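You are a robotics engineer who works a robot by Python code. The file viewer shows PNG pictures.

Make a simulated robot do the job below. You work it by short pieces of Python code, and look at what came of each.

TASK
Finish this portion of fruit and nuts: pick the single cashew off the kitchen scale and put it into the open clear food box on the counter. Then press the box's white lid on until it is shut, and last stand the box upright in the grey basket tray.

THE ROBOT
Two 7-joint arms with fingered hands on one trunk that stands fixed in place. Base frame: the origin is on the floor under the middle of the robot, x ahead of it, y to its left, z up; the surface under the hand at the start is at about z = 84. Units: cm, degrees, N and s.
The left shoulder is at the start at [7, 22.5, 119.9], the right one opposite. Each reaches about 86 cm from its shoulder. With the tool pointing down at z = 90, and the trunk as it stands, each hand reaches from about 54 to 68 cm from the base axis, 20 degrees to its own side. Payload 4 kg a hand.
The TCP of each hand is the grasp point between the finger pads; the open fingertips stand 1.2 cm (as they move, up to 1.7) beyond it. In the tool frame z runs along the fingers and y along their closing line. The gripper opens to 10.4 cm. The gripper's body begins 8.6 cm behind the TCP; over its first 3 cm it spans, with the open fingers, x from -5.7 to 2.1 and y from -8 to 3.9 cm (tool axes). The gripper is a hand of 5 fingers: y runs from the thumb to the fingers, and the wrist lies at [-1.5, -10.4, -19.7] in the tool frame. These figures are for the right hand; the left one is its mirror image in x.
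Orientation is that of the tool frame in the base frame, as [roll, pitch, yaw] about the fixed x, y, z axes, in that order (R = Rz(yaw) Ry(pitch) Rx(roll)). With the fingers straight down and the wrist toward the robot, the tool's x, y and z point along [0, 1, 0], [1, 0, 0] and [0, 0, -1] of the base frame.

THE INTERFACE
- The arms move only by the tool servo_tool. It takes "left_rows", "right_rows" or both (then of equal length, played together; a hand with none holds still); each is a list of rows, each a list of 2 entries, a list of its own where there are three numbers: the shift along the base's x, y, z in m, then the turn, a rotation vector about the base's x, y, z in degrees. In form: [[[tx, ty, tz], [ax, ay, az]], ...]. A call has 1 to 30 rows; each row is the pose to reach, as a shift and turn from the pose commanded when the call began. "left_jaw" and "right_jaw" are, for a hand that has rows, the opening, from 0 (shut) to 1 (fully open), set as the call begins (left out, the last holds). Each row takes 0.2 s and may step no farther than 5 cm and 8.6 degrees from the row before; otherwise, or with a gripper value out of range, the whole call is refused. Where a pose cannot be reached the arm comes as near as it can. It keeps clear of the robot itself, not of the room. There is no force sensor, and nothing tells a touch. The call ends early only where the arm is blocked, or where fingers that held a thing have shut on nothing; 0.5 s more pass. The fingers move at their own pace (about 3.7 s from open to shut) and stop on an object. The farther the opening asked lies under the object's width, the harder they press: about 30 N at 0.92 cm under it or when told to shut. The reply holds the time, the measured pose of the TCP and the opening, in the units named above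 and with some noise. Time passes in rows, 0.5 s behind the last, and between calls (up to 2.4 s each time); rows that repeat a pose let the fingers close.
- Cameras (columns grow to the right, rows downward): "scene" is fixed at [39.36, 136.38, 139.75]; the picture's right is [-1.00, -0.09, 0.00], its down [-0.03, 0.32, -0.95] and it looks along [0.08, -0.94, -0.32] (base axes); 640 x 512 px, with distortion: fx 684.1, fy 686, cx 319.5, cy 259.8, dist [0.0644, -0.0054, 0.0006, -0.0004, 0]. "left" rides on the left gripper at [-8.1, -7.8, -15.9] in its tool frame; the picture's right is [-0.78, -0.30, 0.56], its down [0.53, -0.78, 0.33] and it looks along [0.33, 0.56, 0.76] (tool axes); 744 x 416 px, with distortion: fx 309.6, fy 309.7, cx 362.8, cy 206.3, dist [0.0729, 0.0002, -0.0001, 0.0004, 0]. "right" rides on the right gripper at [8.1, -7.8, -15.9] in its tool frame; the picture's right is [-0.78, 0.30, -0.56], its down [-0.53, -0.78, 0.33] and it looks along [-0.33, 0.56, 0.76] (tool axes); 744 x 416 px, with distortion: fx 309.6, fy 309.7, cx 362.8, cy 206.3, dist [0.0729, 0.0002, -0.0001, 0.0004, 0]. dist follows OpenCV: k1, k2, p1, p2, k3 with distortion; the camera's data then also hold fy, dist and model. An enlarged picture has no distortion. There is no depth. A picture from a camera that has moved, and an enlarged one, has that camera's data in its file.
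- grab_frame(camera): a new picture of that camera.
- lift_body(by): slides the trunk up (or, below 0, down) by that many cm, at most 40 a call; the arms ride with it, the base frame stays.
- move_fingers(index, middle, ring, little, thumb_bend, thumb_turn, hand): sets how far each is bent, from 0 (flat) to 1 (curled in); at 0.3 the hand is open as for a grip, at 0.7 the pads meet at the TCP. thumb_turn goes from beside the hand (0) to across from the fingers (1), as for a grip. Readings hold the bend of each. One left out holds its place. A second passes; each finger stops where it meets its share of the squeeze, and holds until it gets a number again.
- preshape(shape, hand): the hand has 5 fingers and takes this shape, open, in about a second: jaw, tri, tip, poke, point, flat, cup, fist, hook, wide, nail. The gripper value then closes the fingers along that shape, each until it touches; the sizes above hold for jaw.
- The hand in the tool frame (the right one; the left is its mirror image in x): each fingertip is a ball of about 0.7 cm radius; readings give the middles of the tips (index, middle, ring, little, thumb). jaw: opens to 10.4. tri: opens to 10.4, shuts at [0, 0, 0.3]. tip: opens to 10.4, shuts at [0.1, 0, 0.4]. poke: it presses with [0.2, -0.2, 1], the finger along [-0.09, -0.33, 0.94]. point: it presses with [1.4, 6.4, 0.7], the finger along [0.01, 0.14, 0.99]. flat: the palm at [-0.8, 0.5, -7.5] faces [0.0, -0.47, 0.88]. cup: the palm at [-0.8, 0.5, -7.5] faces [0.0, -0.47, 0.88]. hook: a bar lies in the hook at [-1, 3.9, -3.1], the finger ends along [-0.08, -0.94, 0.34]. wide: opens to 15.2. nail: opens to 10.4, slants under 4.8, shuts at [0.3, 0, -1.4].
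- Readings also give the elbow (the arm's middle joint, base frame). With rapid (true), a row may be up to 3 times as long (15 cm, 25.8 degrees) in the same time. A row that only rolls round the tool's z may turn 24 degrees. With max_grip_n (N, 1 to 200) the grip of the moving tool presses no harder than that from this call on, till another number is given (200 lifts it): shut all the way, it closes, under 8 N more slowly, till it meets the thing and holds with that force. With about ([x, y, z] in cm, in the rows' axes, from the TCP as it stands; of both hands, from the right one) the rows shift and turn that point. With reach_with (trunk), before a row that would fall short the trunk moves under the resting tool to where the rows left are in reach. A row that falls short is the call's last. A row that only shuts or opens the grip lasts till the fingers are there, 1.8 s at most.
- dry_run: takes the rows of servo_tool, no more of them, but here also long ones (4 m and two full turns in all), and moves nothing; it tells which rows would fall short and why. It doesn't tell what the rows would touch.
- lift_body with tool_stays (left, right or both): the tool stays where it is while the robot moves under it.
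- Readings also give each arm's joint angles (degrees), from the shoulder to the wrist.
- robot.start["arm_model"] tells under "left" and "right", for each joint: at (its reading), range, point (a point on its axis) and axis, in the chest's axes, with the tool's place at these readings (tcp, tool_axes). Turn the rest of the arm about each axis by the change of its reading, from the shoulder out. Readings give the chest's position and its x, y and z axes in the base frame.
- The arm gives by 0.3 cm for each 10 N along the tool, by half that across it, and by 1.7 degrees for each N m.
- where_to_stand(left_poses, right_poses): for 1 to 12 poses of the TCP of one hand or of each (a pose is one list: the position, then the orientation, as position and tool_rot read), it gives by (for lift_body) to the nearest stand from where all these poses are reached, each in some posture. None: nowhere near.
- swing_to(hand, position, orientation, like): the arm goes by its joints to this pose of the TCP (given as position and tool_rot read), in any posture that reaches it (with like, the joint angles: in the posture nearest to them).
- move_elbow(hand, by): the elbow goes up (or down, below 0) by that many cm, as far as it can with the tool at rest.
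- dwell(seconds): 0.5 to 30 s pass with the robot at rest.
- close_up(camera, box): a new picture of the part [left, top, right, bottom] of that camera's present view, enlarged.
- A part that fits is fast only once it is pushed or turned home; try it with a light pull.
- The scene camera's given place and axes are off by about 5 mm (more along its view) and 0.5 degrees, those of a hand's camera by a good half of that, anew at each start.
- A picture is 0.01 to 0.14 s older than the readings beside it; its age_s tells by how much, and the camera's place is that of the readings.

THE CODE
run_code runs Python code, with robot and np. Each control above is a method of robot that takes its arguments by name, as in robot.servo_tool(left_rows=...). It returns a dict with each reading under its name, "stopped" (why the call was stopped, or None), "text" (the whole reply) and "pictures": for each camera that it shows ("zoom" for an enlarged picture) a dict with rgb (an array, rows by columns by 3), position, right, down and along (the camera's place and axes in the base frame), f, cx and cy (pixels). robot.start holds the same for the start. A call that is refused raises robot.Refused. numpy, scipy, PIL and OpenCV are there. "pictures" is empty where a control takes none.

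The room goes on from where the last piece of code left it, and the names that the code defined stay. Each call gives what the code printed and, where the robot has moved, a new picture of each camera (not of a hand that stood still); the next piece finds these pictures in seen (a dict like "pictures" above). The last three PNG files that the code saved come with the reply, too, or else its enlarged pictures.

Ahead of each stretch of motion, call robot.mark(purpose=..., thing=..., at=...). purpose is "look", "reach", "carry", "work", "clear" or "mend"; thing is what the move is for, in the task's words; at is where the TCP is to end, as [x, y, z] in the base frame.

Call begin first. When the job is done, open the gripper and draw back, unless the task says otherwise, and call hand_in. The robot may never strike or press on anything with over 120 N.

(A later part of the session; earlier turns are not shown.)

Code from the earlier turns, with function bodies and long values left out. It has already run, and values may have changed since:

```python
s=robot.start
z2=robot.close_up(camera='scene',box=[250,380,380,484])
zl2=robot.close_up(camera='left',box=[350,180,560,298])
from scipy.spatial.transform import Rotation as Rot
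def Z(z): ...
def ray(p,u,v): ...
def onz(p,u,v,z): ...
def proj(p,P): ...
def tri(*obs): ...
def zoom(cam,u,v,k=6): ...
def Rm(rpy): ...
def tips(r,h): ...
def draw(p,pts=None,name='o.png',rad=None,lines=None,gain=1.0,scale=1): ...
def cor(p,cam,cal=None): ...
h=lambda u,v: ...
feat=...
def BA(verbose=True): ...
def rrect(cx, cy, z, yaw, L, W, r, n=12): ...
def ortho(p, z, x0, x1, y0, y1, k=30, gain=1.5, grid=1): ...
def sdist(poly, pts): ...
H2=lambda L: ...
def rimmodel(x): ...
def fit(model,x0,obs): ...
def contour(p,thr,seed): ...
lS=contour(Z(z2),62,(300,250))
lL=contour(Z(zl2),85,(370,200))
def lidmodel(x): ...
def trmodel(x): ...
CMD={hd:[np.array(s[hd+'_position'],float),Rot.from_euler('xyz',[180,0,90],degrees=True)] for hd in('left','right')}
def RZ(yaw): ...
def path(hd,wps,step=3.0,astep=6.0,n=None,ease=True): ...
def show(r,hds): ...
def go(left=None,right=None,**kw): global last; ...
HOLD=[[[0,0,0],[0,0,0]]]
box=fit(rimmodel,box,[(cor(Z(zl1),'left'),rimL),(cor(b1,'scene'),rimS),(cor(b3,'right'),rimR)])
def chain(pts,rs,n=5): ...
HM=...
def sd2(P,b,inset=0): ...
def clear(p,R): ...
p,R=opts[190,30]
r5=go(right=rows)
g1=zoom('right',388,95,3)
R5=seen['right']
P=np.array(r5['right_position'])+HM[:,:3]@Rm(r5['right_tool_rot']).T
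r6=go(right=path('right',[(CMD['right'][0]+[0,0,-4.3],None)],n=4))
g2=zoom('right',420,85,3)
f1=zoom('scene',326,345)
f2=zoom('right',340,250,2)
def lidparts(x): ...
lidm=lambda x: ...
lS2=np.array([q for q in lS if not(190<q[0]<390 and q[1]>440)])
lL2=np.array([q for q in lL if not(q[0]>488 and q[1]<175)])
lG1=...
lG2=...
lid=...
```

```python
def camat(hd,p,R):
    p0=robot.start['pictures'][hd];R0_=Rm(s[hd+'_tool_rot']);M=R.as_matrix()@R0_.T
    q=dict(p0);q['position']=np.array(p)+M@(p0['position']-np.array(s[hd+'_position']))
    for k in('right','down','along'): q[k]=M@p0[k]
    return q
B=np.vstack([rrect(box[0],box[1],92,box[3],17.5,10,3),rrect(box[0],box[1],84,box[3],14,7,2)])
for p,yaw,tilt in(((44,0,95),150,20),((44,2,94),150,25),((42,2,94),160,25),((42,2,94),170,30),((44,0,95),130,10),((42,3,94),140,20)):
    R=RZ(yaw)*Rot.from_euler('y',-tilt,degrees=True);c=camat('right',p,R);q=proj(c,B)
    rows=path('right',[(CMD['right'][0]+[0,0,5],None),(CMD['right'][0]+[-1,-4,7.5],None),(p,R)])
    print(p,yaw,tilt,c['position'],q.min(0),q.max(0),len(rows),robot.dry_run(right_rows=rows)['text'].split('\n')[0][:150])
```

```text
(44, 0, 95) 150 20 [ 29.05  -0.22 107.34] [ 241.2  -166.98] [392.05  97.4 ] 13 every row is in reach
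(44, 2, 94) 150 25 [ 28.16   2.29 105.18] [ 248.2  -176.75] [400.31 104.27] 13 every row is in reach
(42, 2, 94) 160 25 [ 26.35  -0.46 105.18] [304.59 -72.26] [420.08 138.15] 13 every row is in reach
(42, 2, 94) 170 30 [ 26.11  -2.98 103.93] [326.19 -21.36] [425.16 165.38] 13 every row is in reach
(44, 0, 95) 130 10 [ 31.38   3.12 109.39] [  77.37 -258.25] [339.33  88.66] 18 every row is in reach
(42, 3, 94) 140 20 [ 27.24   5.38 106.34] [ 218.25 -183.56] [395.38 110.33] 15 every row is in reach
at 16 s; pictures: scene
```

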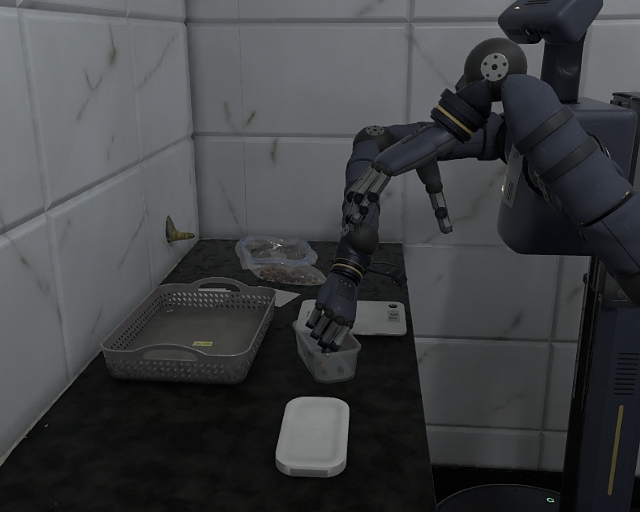

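```python
for p,yaw,tilt in(((44,3,94),190,30),((44,3,94),185,30),((46,3,94),185,30),((45,2,95),180,30),((43,3,95),180,30),((46,2,95),190,35)):
    R=RZ(yaw)*Rot.from_euler('y',-tilt,degrees=True);c=camat('right',p,R);q=proj(c,B)
    rows=path('right',[(CMD['right'][0]+[0,0,5],None),(CMD['right'][0]+[-.5,-4,7.5],None),(p,R)])
    print(p,yaw,tilt,c['position'],q.min(0),q.max(0),len(rows),robot.dry_run(right_rows=rows)['text'].split('\n')[0][:150])
```

```text
(44, 3, 94) 190 30 [ 30.77  -7.12 103.93] [333.99  56.75] [436.26 214.44] 12 every row is in reach
(44, 3, 94) 185 30 [ 29.94  -5.93 103.93] [329.95  35.43] [432.89 201.22] 12 every row is in reach
(46, 3, 94) 185 30 [ 31.94  -5.93 103.93] [321.77  14.7 ] [429.44 188.21] 12 every row is in reach
(45, 2, 95) 180 30 [ 30.21  -5.67 104.93] [316.62   0.91] [420.82 175.89] 12 every row is in reach
(43, 3, 95) 180 30 [ 28.21  -4.67 104.93] [322.17  26.07] [423.3  194.42] 12 every row is in reach
(46, 2, 95) 190 35 [ 31.97  -8.26 103.6 ] [317.62  34.73] [422.13 194.04] 12 every row is in reach
at 16 s; pictures: scene
```

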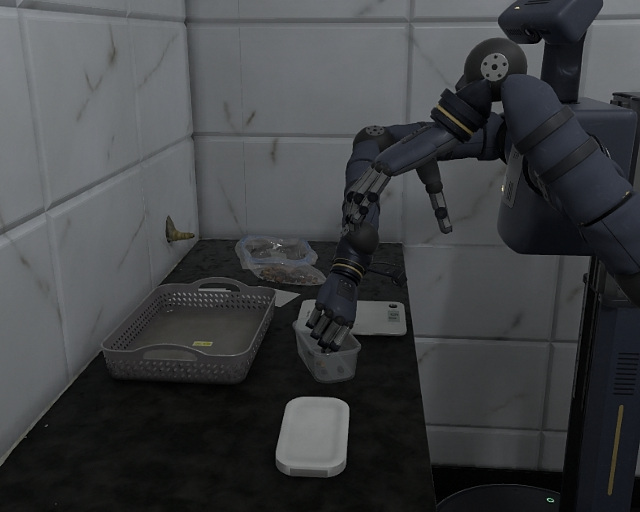

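```python
robot.mark(purpose='clear',thing='food box',at=[46,3,93.5])
R=RZ(187)*Rot.from_euler('y',-30,degrees=True)
r8=go(right=path('right',[(CMD['right'][0]+[0,0,5],None),(CMD['right'][0]+[-.5,-4,7],None),((46,3,93.5),R)]))
print(r8['left_position'],r8['left_tool_rot'])
robot.mark(purpose='reach',thing='white lid',at=[47.1,49,85.5])
r=robot.preshape(shape='wide',hand='left')
print(r['left_position'],r['left_tool_rot'],r['left_fingertips'])
CMD['left'][0]=np.array(r['left_position'])
RL=Rot.from_euler('x',-2.6,degrees=True)*RZ(90.2)
r9=go(left=path('left',[((47.1,49.0,91),RL)]),left_jaw=12/15.2)
```

```text
t 19.0 stopped None
right pos [46.14, 2.96, 93.49] cmd [46.   3.  93.5] rot [-179.9, 30.1, -173.0] gap 1.72 bend [0.72, 0.93, 0.95, 0.96, 0.5, 1.0]
 tips tool [[0.2, 1.62, -1.32], [-0.89, -0.42, -4.76], [-2.52, -0.69, -5.45], [-3.58, -0.76, -6.28], [0.26, -1.72, -1.54]]
 tips base [[45.11, 4.47, 94.53], [44.58, 2.35, 98.06], [45.67, 2.22, 99.47], [46.18, 2.21, 100.72], [45.36, 1.13, 94.69]]
 joints [106.3, 25.9, -123.5, 119.7, -138.3, 24.9, -159.3] elbow [36.37, -35.56, 126.81] chest [-0.05, -0.0, 119.27]
[35.54, 48.17, 116.57] [-180.0, 0.1, 89.9]
[35.55, 48.22, 116.54] [-180.0, 0.1, 89.9] [[-0.59, 8.18, -1.4], [1.08, 8.22, -1.2], [2.81, 7.93, -1.32], [4.37, 7.35, -3.19], [-0.12, -8.31, -1.39]]
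t 22.9 stopped None
left pos [47.0, 48.83, 90.95] cmd [47.1 49.  91. ] rot [179.9, 2.5, 90.2] gap 12.1 bend [0.26, 0.26, 0.25, 0.21, 0.01, 0.98]
 tips tool [[-0.64, 6.73, -0.22], [1.07, 6.64, -0.12], [2.82, 6.85, -0.41], [4.26, 6.43, -2.54], [-0.01, -6.71, -0.28]]
 tips base [[53.73, 48.22, 91.21], [53.64, 49.93, 91.03], [53.84, 51.69, 91.25], [53.41, 53.22, 93.31], [40.29, 48.81, 91.22]]
 joints [-29.7, 79.1, 22.5, 105.2, 72.6, -48.4, 14.5] elbow [5.59, 54.88, 113.75] chest [-0.05, 0.05, 119.31]
at 23 s; pictures: scene, right, left
```

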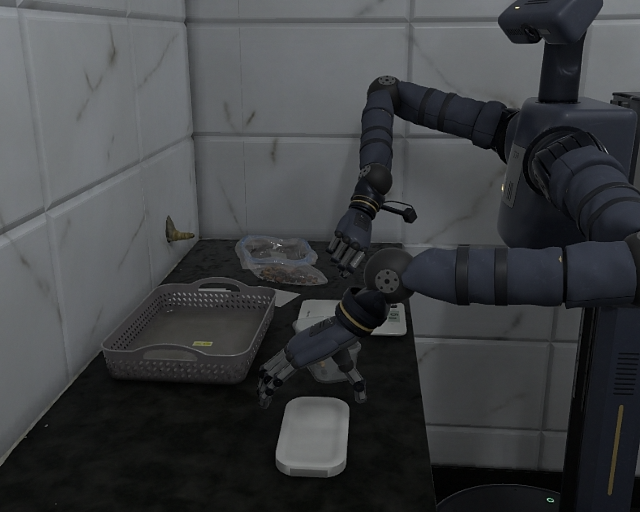

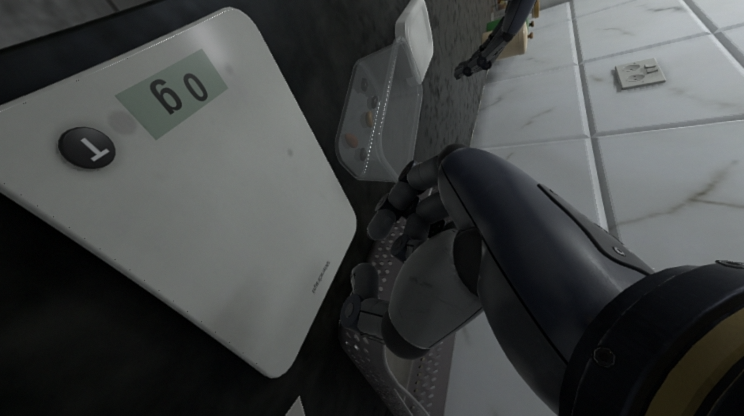

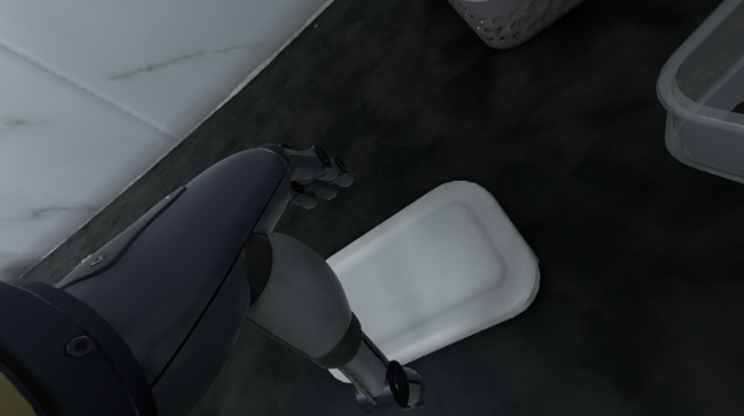

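```python
L9=seen['left'];R9=seen['right']
h1=zoom('scene',314,420,4.2);h2=zoom('left',440,280,1.5);h3=zoom('right',410,90,2.2)
t9=tips(r9,'left')
draw(cor(h1,'scene'),t9,'o1.png',.7,lines=lidparts(lid),gain=1.6,scale=2)
draw(cor(h2,'left'),t9,'o2.png',.7,lines=lidparts(lid),gain=1.8,scale=2)
draw(cor(h3,'right'),t9,'o3.png',.7,lines=lidparts(lid)+np.split(rimmodel(box),3),gain=1.8,scale=2)
```

```text
at 23 s; pictures: o1.png, o2.png, o3.png
```

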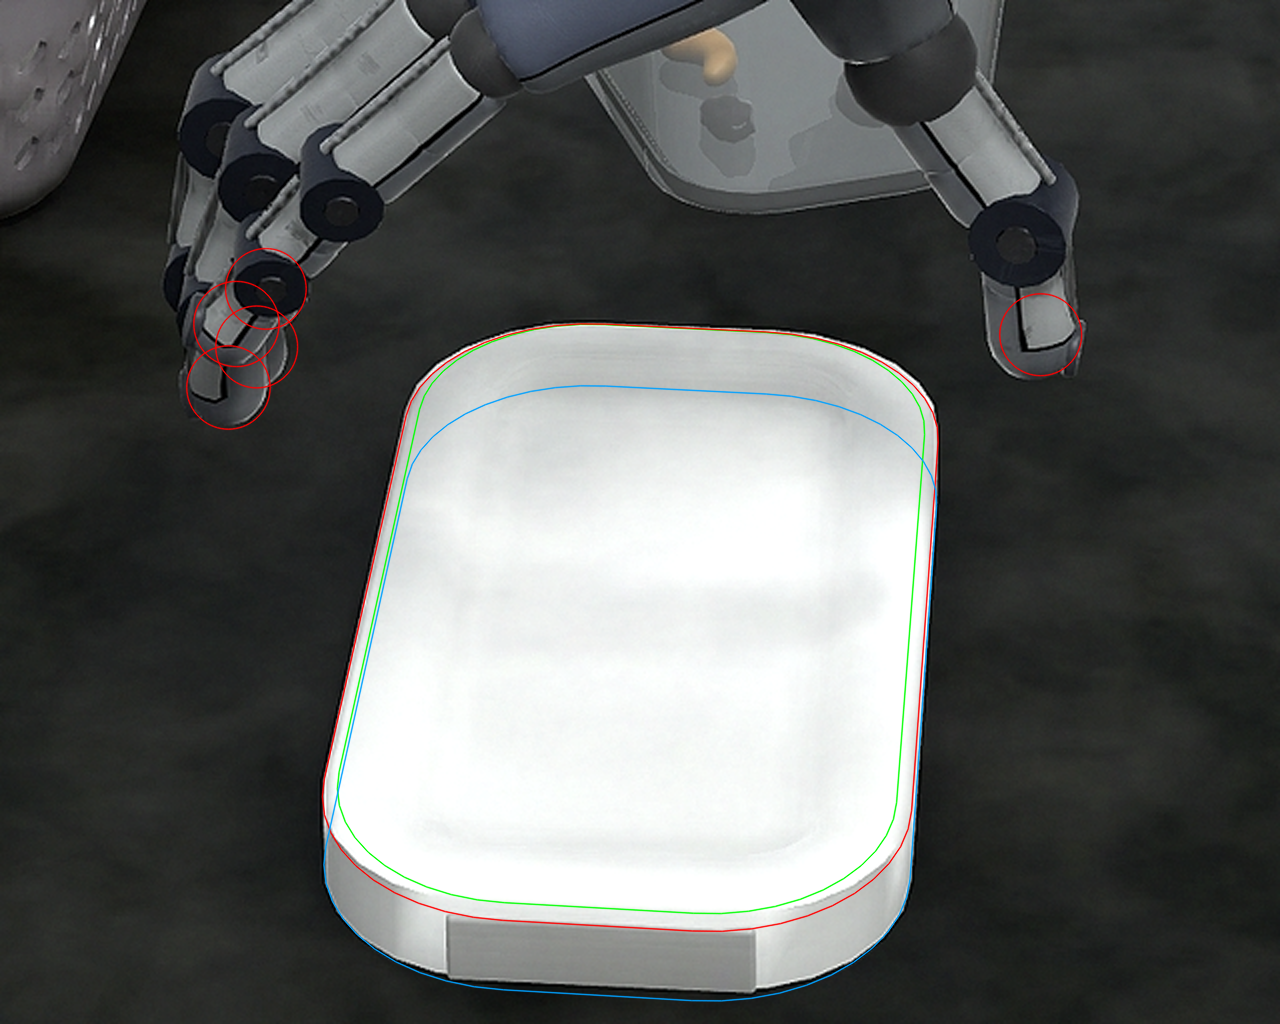

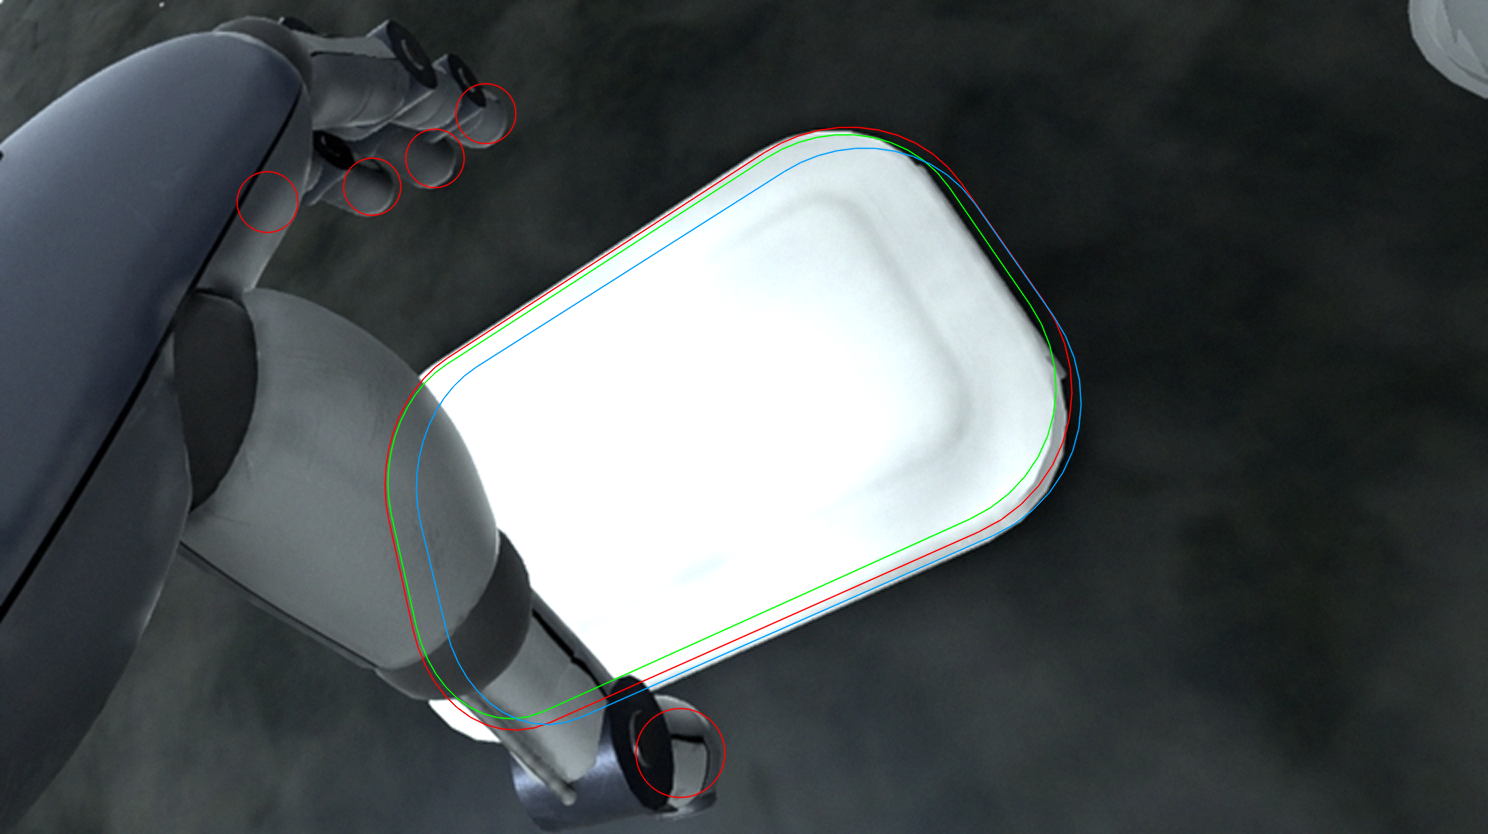

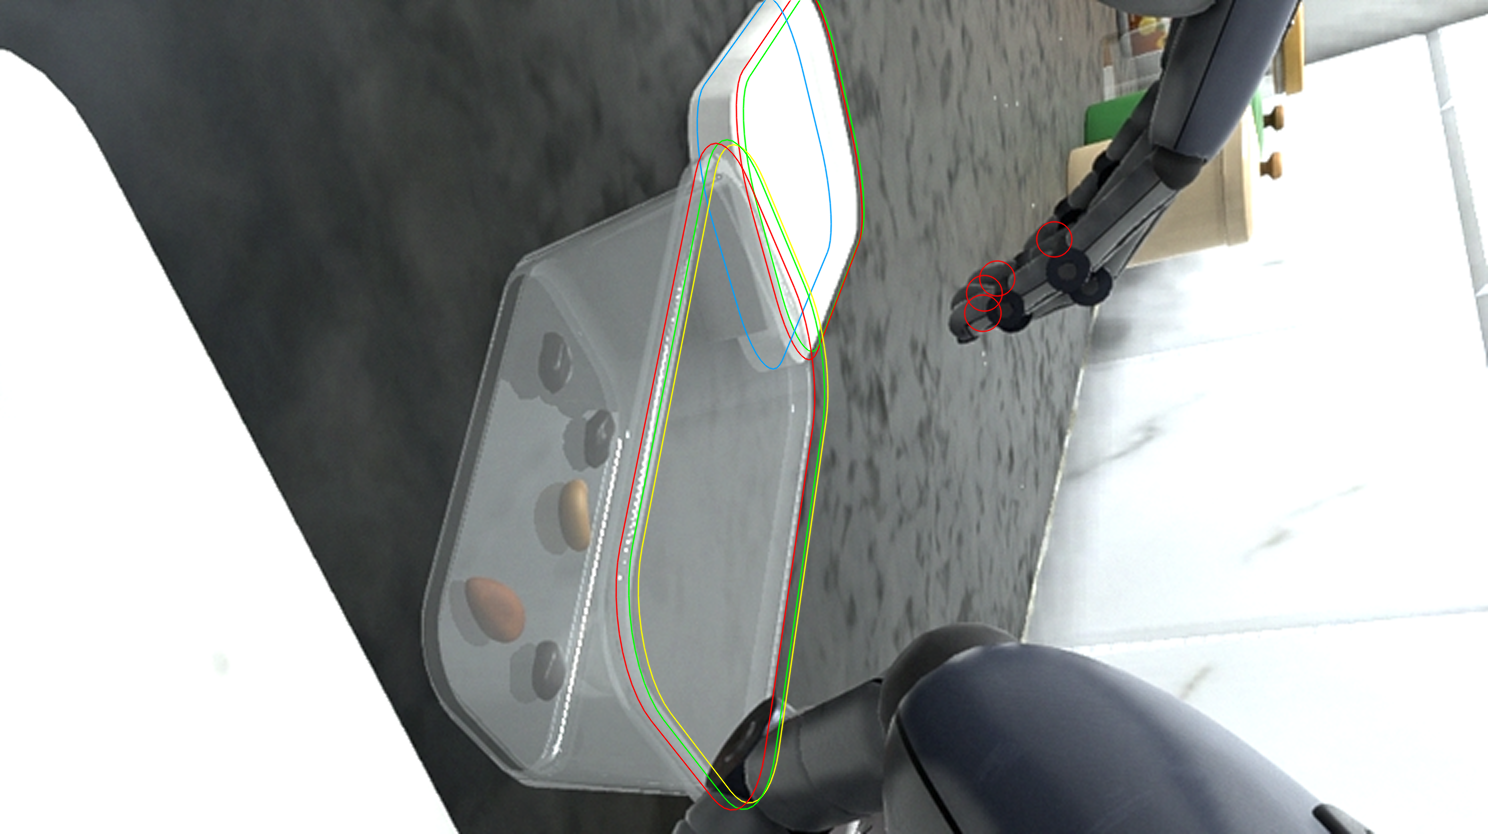

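```python
CMD['left'][0]=np.array(r9['left_position'])
r10=go(left=path('left',[((47.12,49.25,85.6),None)],n=5),left_jaw=11/15.2)
k1=zoom('scene',314,430,4.6);draw(k1,name='o1.png',gain=1.5)
k2=zoom('left',440,270,1.5);draw(k2,name='o2.png',gain=1.5)
```

```text
t 24.4 stopped None
left pos [47.24, 49.25, 85.48] cmd [47.12 49.25 85.6 ] rot [179.8, 2.5, 90.2] gap 10.96 bend [0.3, 0.28, 0.28, 0.28, 0.36, 0.97]
 tips tool [[-0.64, 6.01, 0.16], [1.11, 6.18, 0.19], [2.73, 6.29, -0.09], [4.31, 6.01, -2.08], [-0.01, -6.3, 0.03]]
 tips base [[53.25, 48.63, 85.37], [53.42, 50.37, 85.26], [53.52, 52.0, 85.47], [53.23, 53.67, 87.39], [40.94, 49.22, 85.43]]
 joints [-20.9, 83.2, 1.4, 100.7, 71.5, -35.4, 17.2] elbow [7.37, 55.59, 115.27] chest [0.07, 0.01, 119.4]
at 24 s; pictures: scene, left, o1.png, o2.png
```

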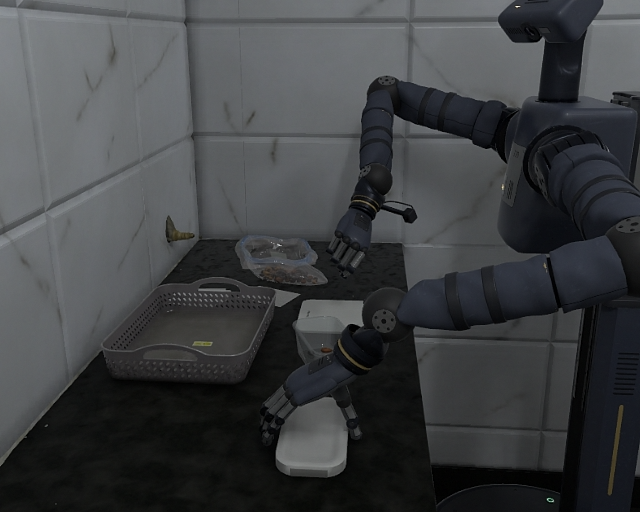

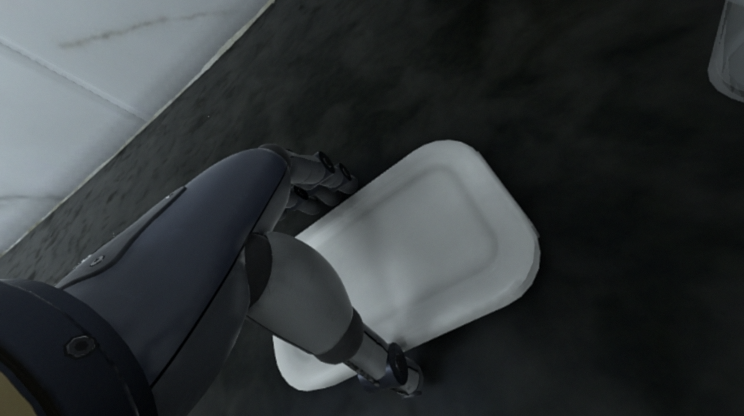

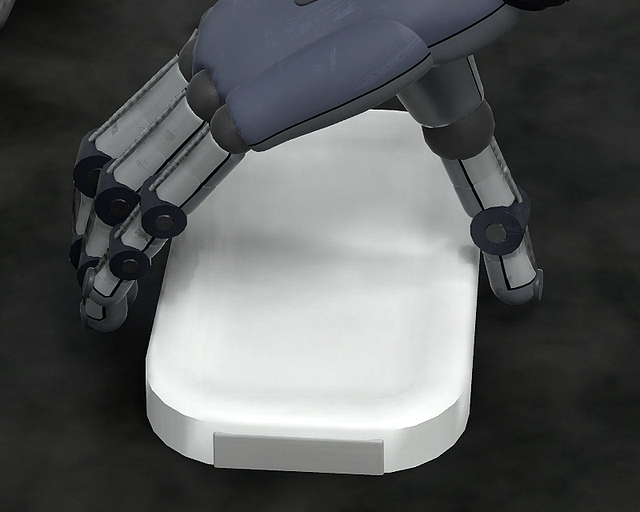

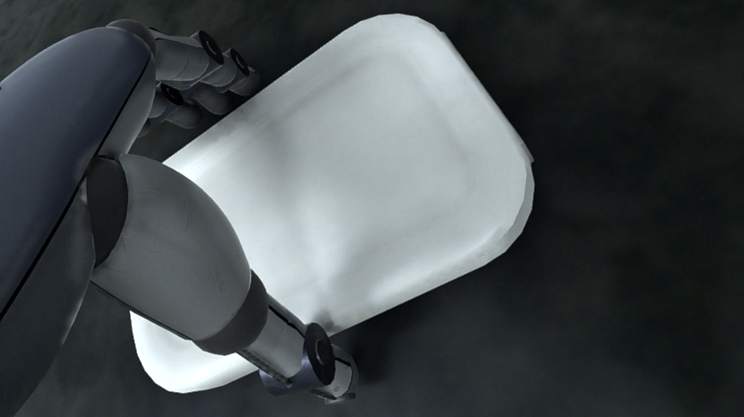

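```python
L10=seen['left']
r11=go(left=HOLD*3,left_jaw=8.8/15.2,max_grip_n=28)
m1=zoom('scene',314,430,4.6);draw(m1,name='o1.png',gain=1.4,scale=2)
m2=zoom('left',440,270,1.5);draw(m2,name='o2.png',gain=1.5,scale=2)
```

```text
t 25.9 stopped None
left pos [47.24, 49.29, 85.64] cmd [47.12 49.25 85.6 ] rot [179.9, 2.7, 90.3] gap 9.34 bend [0.33, 0.34, 0.34, 0.39, 0.35, 0.98]
 tips tool [[-0.62, 5.68, 0.4], [1.07, 5.42, 0.39], [2.78, 5.42, -0.03], [4.15, 4.77, -1.53], [-0.02, -5.42, 0.34]]
 tips base [[52.92, 48.68, 85.28], [52.66, 50.37, 85.21], [52.65, 52.1, 85.55], [51.99, 53.53, 86.98], [41.82, 49.23, 85.29]]
 joints [-20.9, 83.3, 1.5, 100.6, 71.7, -35.4, 17.1] elbow [7.26, 55.18, 115.43] chest [0.08, 0.0, 119.4]
at 26 s; pictures: scene, left, o1.png, o2.png
```

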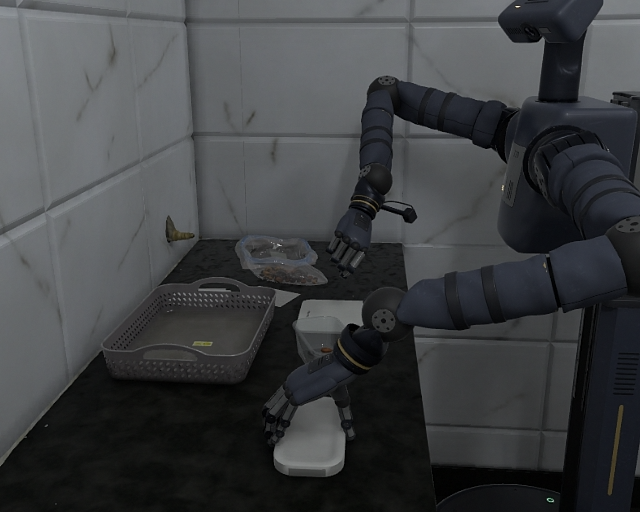

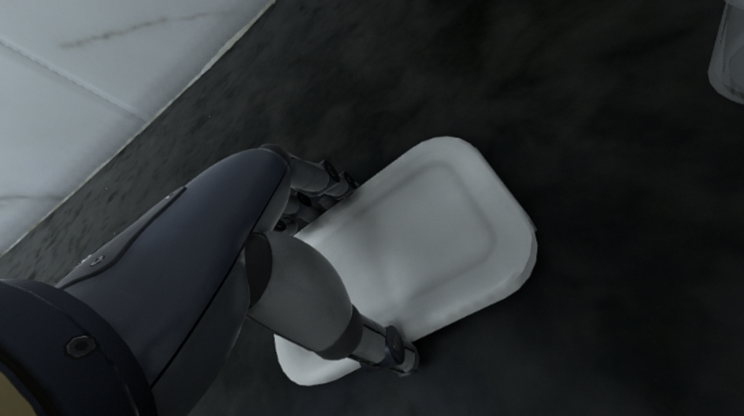

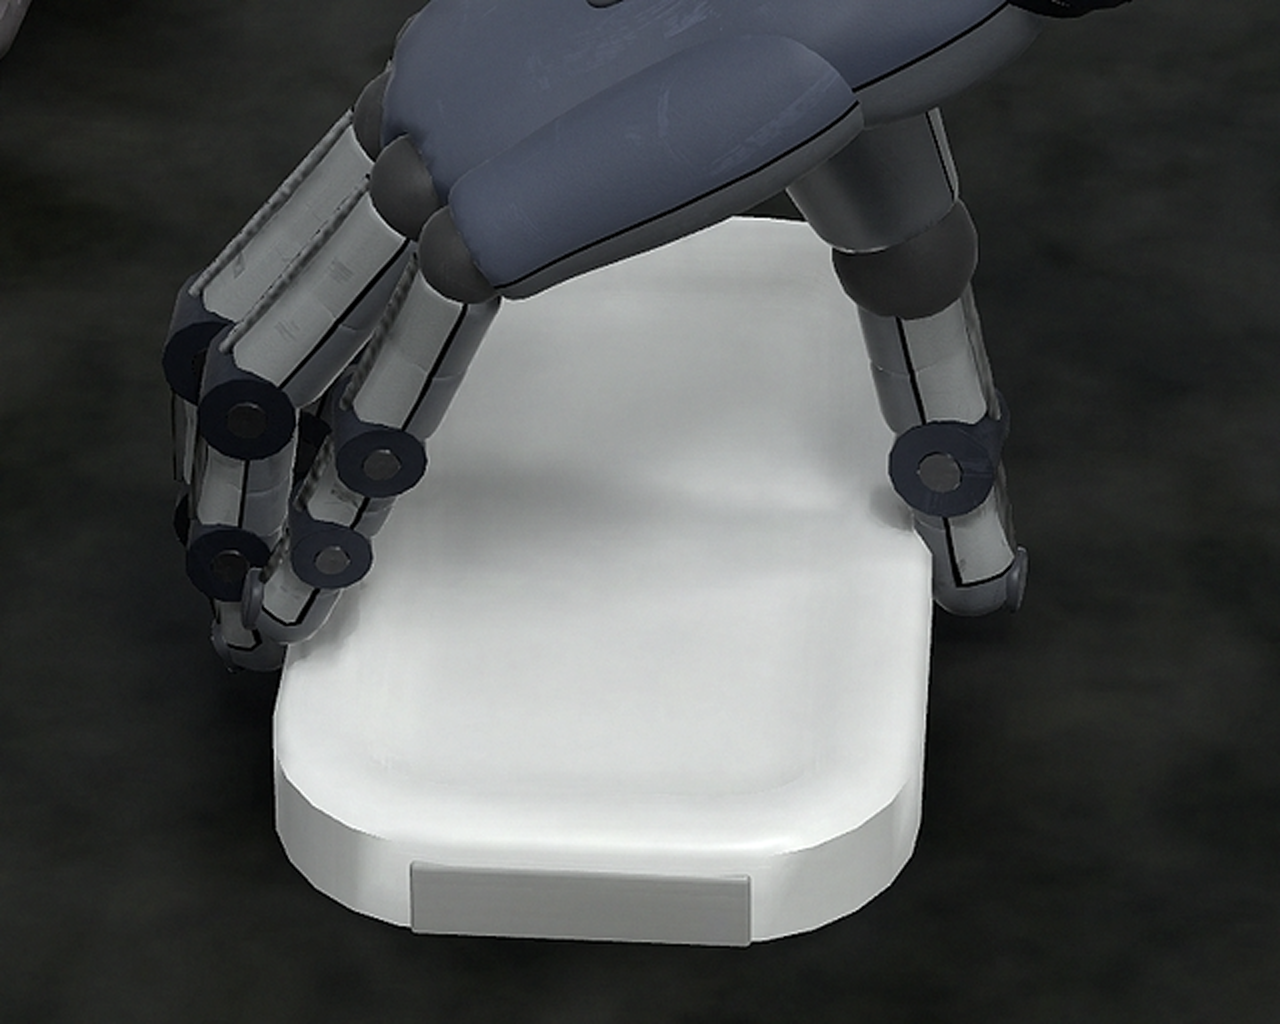

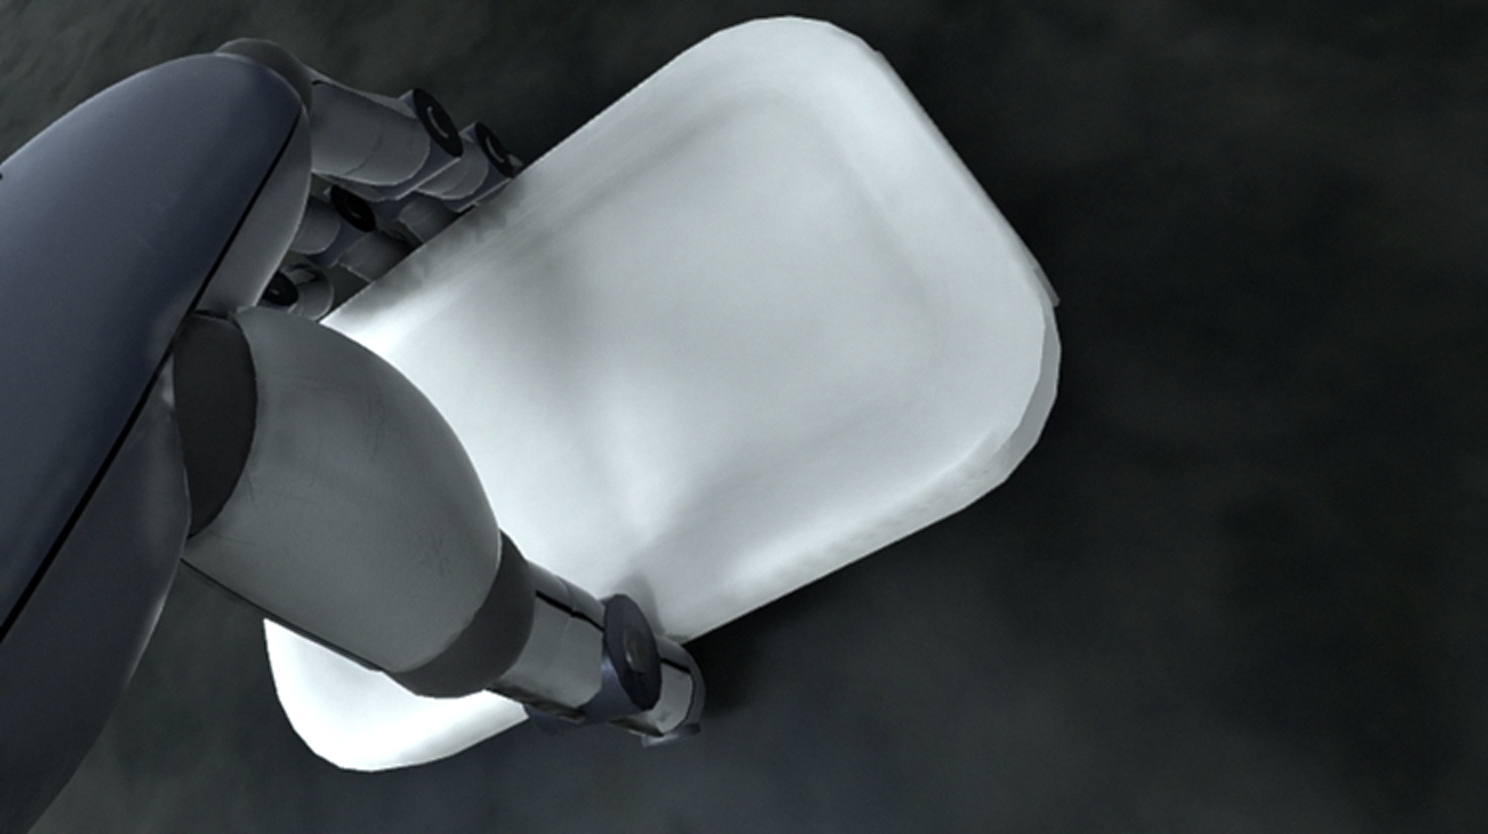

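```python
robot.mark(purpose='carry',thing='white lid',at=[47.1,24.3,90.2])
q=proj(camat('left',(47,37,95),RZ(104)),rimmodel(box));print(q.min(0),q.max(0))
r12=go(left=path('left',[((47.12,48.9,88.6),RZ(91)),((47.1,44,93.5),RZ(97)),((47,37,95),RZ(104))],step=2.5))
n1=zoom('scene',322,360,4.2);draw(n1,name='o1.png',gain=1.5,scale=2)
n2=zoom('left',560,170,1.7);draw(n2,name='o2.png',gain=1.8,scale=2)
n3=zoom('right',420,90,2.2);draw(n3,name='o3.png',gain=1.8,scale=2)
```

```text
[458.51  84.39] [922.88 367.73]
t 28.2 stopped None
left pos [47.24, 37.07, 95.09] cmd [47. 37. 95.] rot [-179.9, -0.2, 103.7] gap 9.33 bend [0.33, 0.34, 0.34, 0.39, 0.35, 0.98]
 tips tool [[-0.6, 5.43, 0.37], [1.07, 5.42, 0.39], [2.78, 5.42, -0.03], [4.15, 4.77, -1.53], [-0.06, -5.51, 0.25]]
 tips base [[52.66, 37.77, 94.71], [52.25, 39.39, 94.69], [51.85, 41.05, 95.12], [50.9, 42.23, 96.63], [41.9, 35.71, 94.85]]
 joints [-35.2, 105.7, 19.0, 125.4, 52.0, -53.1, 75.7] elbow [14.04, 54.36, 126.0] chest [0.01, 0.04, 119.19]
at 28 s; pictures: scene, left, o1.png, o2.png, o3.png
```

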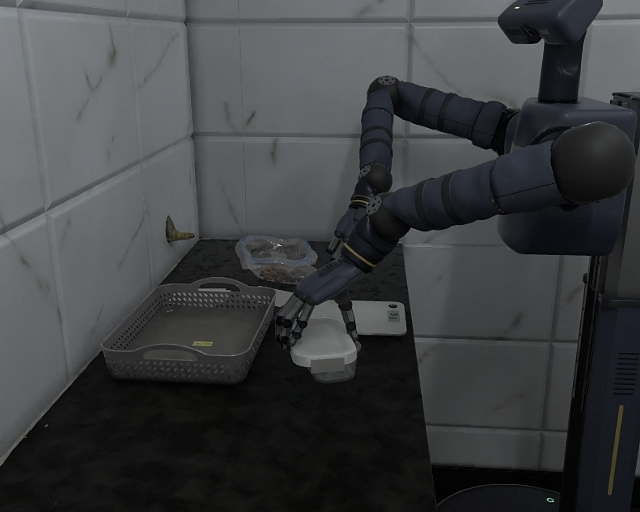

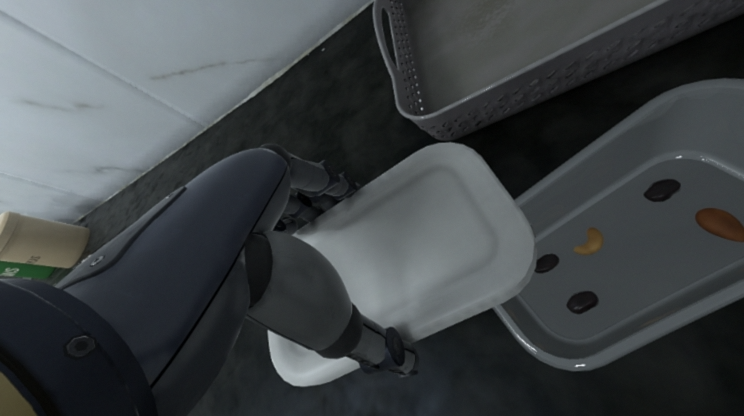

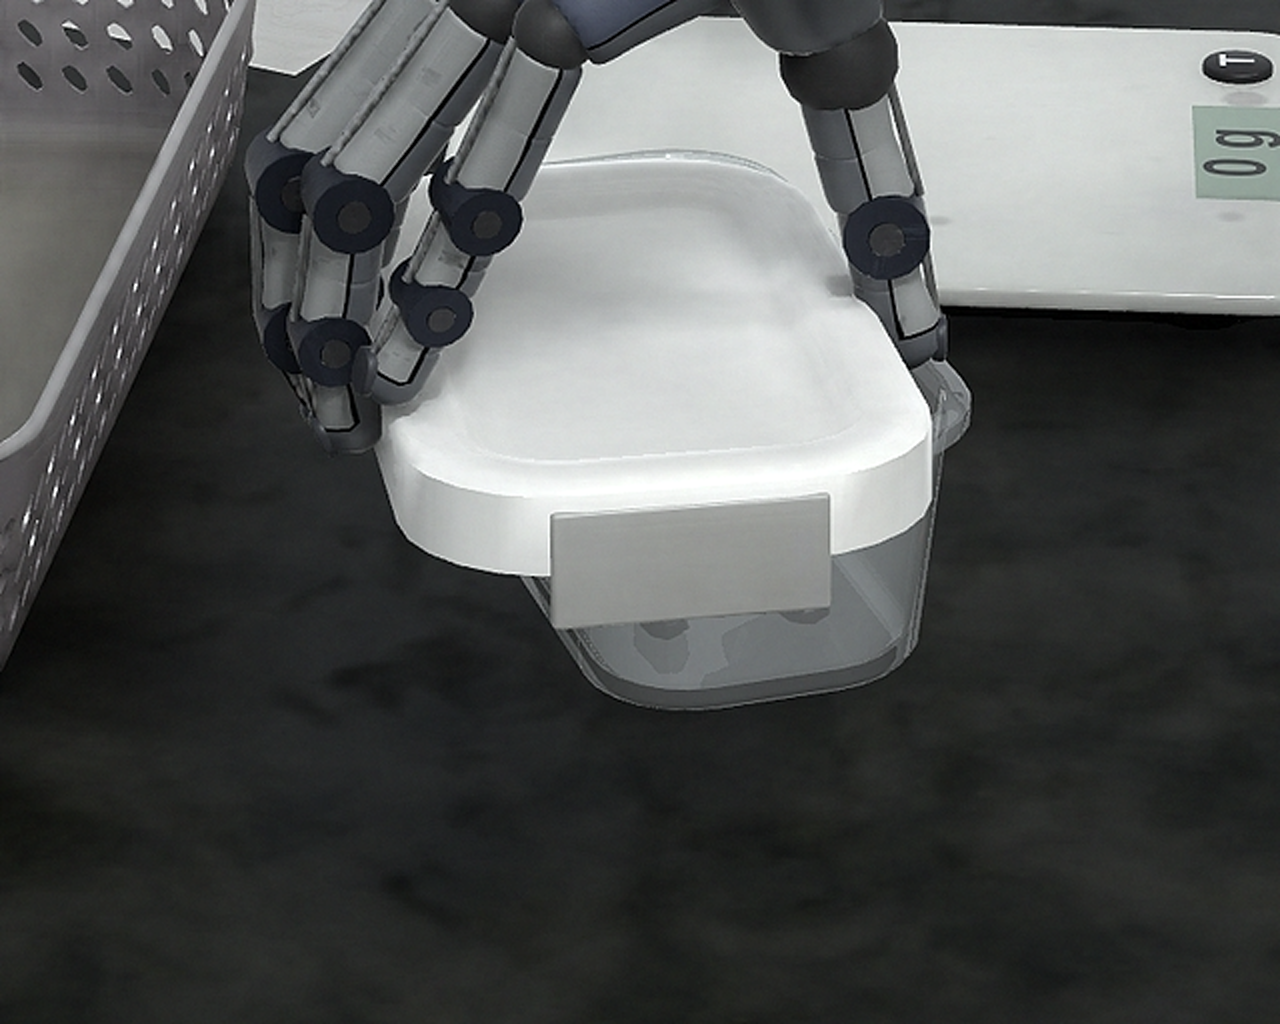

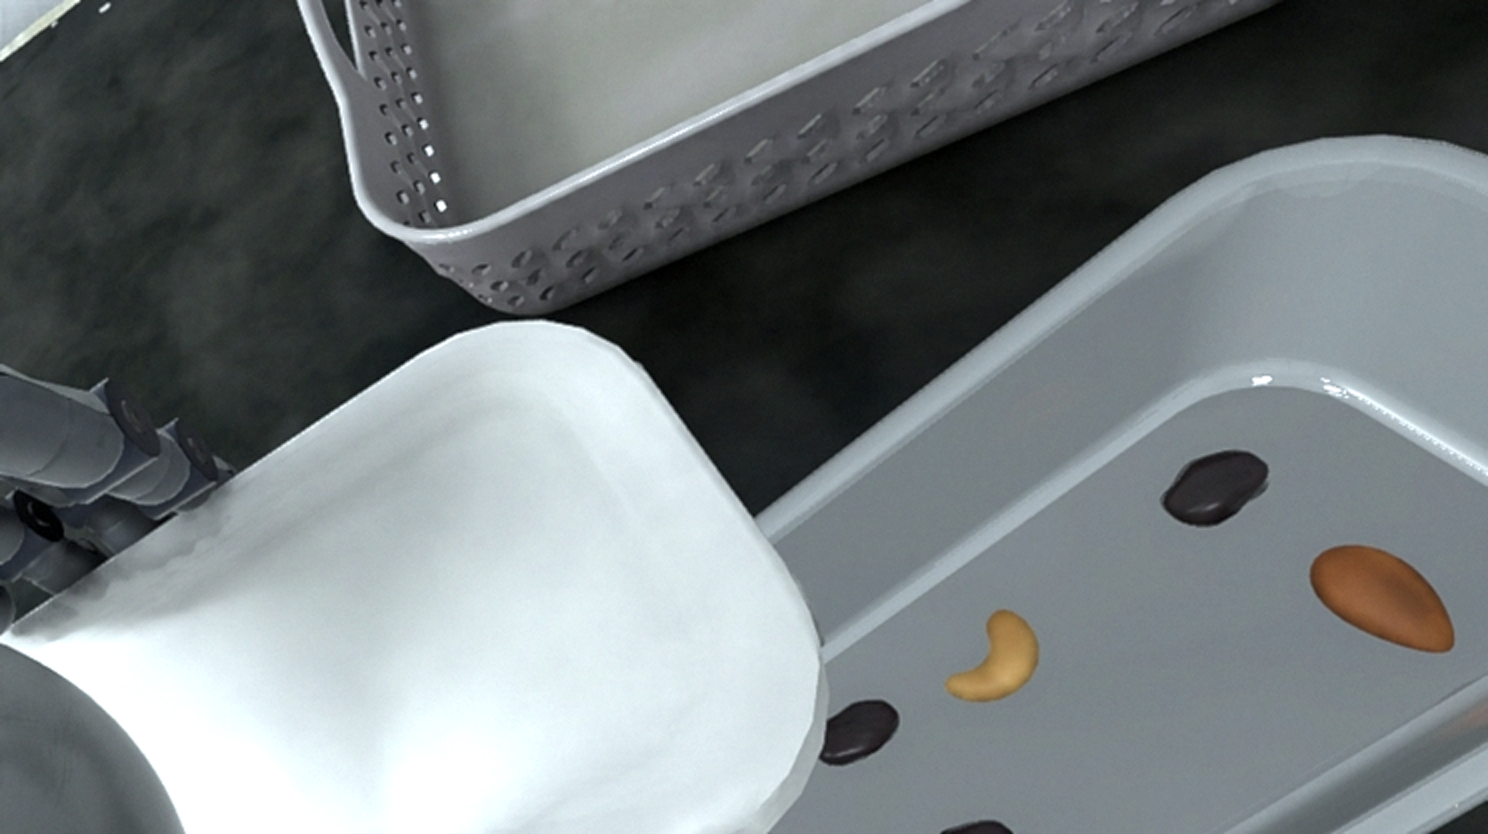

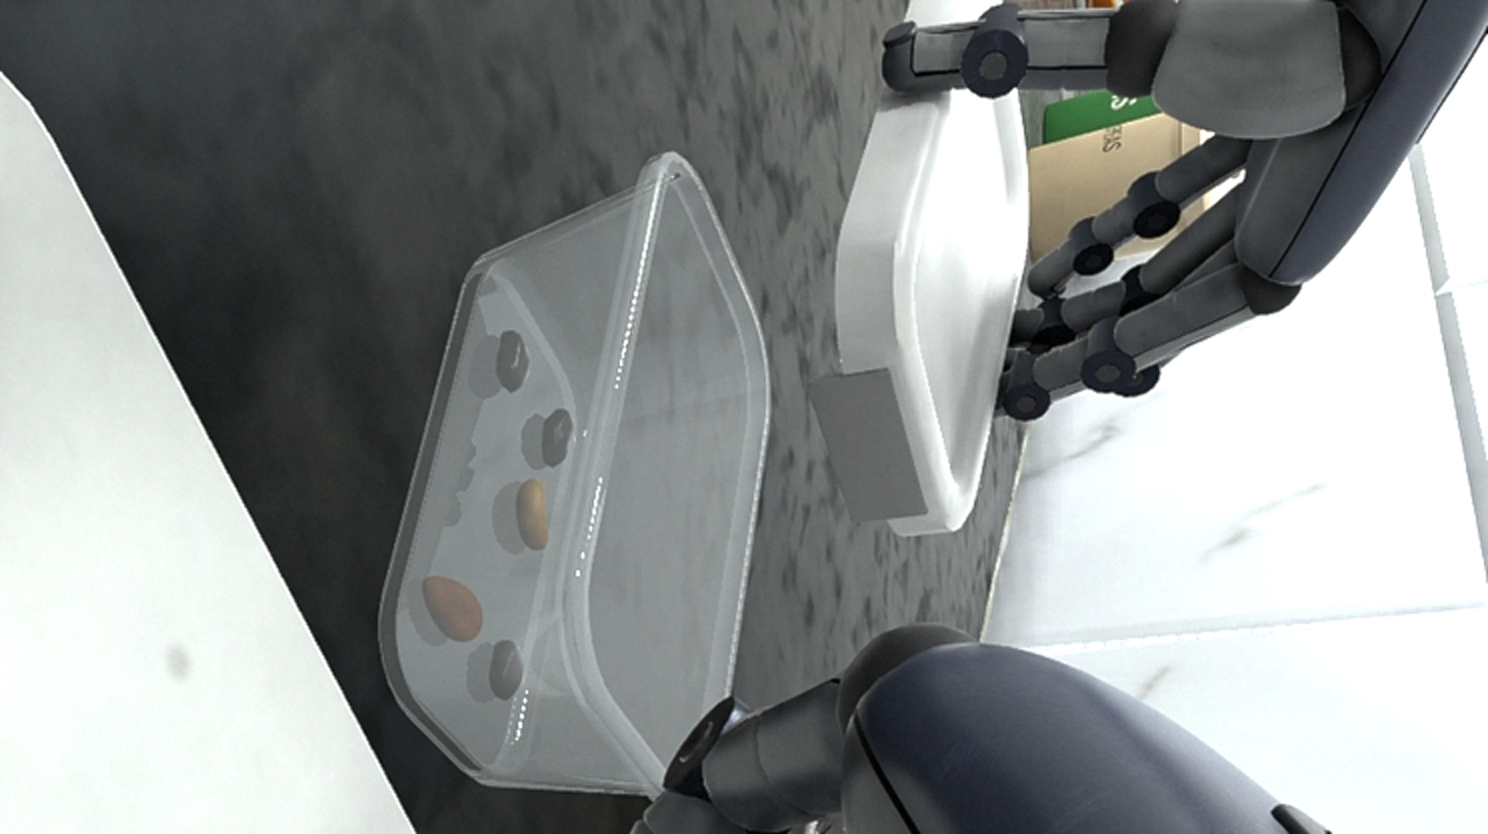

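```python
L12=seen['left']
n4=zoom('left',590,290,1.9);draw(n4,name='o1.png',gain=1.8,scale=2)
n5=zoom('left',440,270,1.5);draw(n5,name='o2.png',gain=1.5,scale=2)
for q in(n2,n4,n5,L12,n3,h3,R9): print(q['position'],q['along'].round(4).tolist())
```

```text
[ 41.45  27.3  110.8 ] [0.4609, 0.4582, -0.76]
[ 41.45  27.3  110.8 ] [0.4609, 0.4582, -0.76]
[ 41.45  27.3  110.8 ] [0.4609, 0.4582, -0.76]
[ 41.45  27.3  110.8 ] [0.4609, 0.4582, -0.76]
[ 32.15  -6.73 103.1 ] [0.5992, 0.6316, -0.492]
[ 32.14  -6.72 103.1 ] [0.5993, 0.6316, -0.4919]
[ 32.14  -6.72 103.1 ] [0.5993, 0.6316, -0.4919]
at 28 s; pictures: o1.png, o2.png
```

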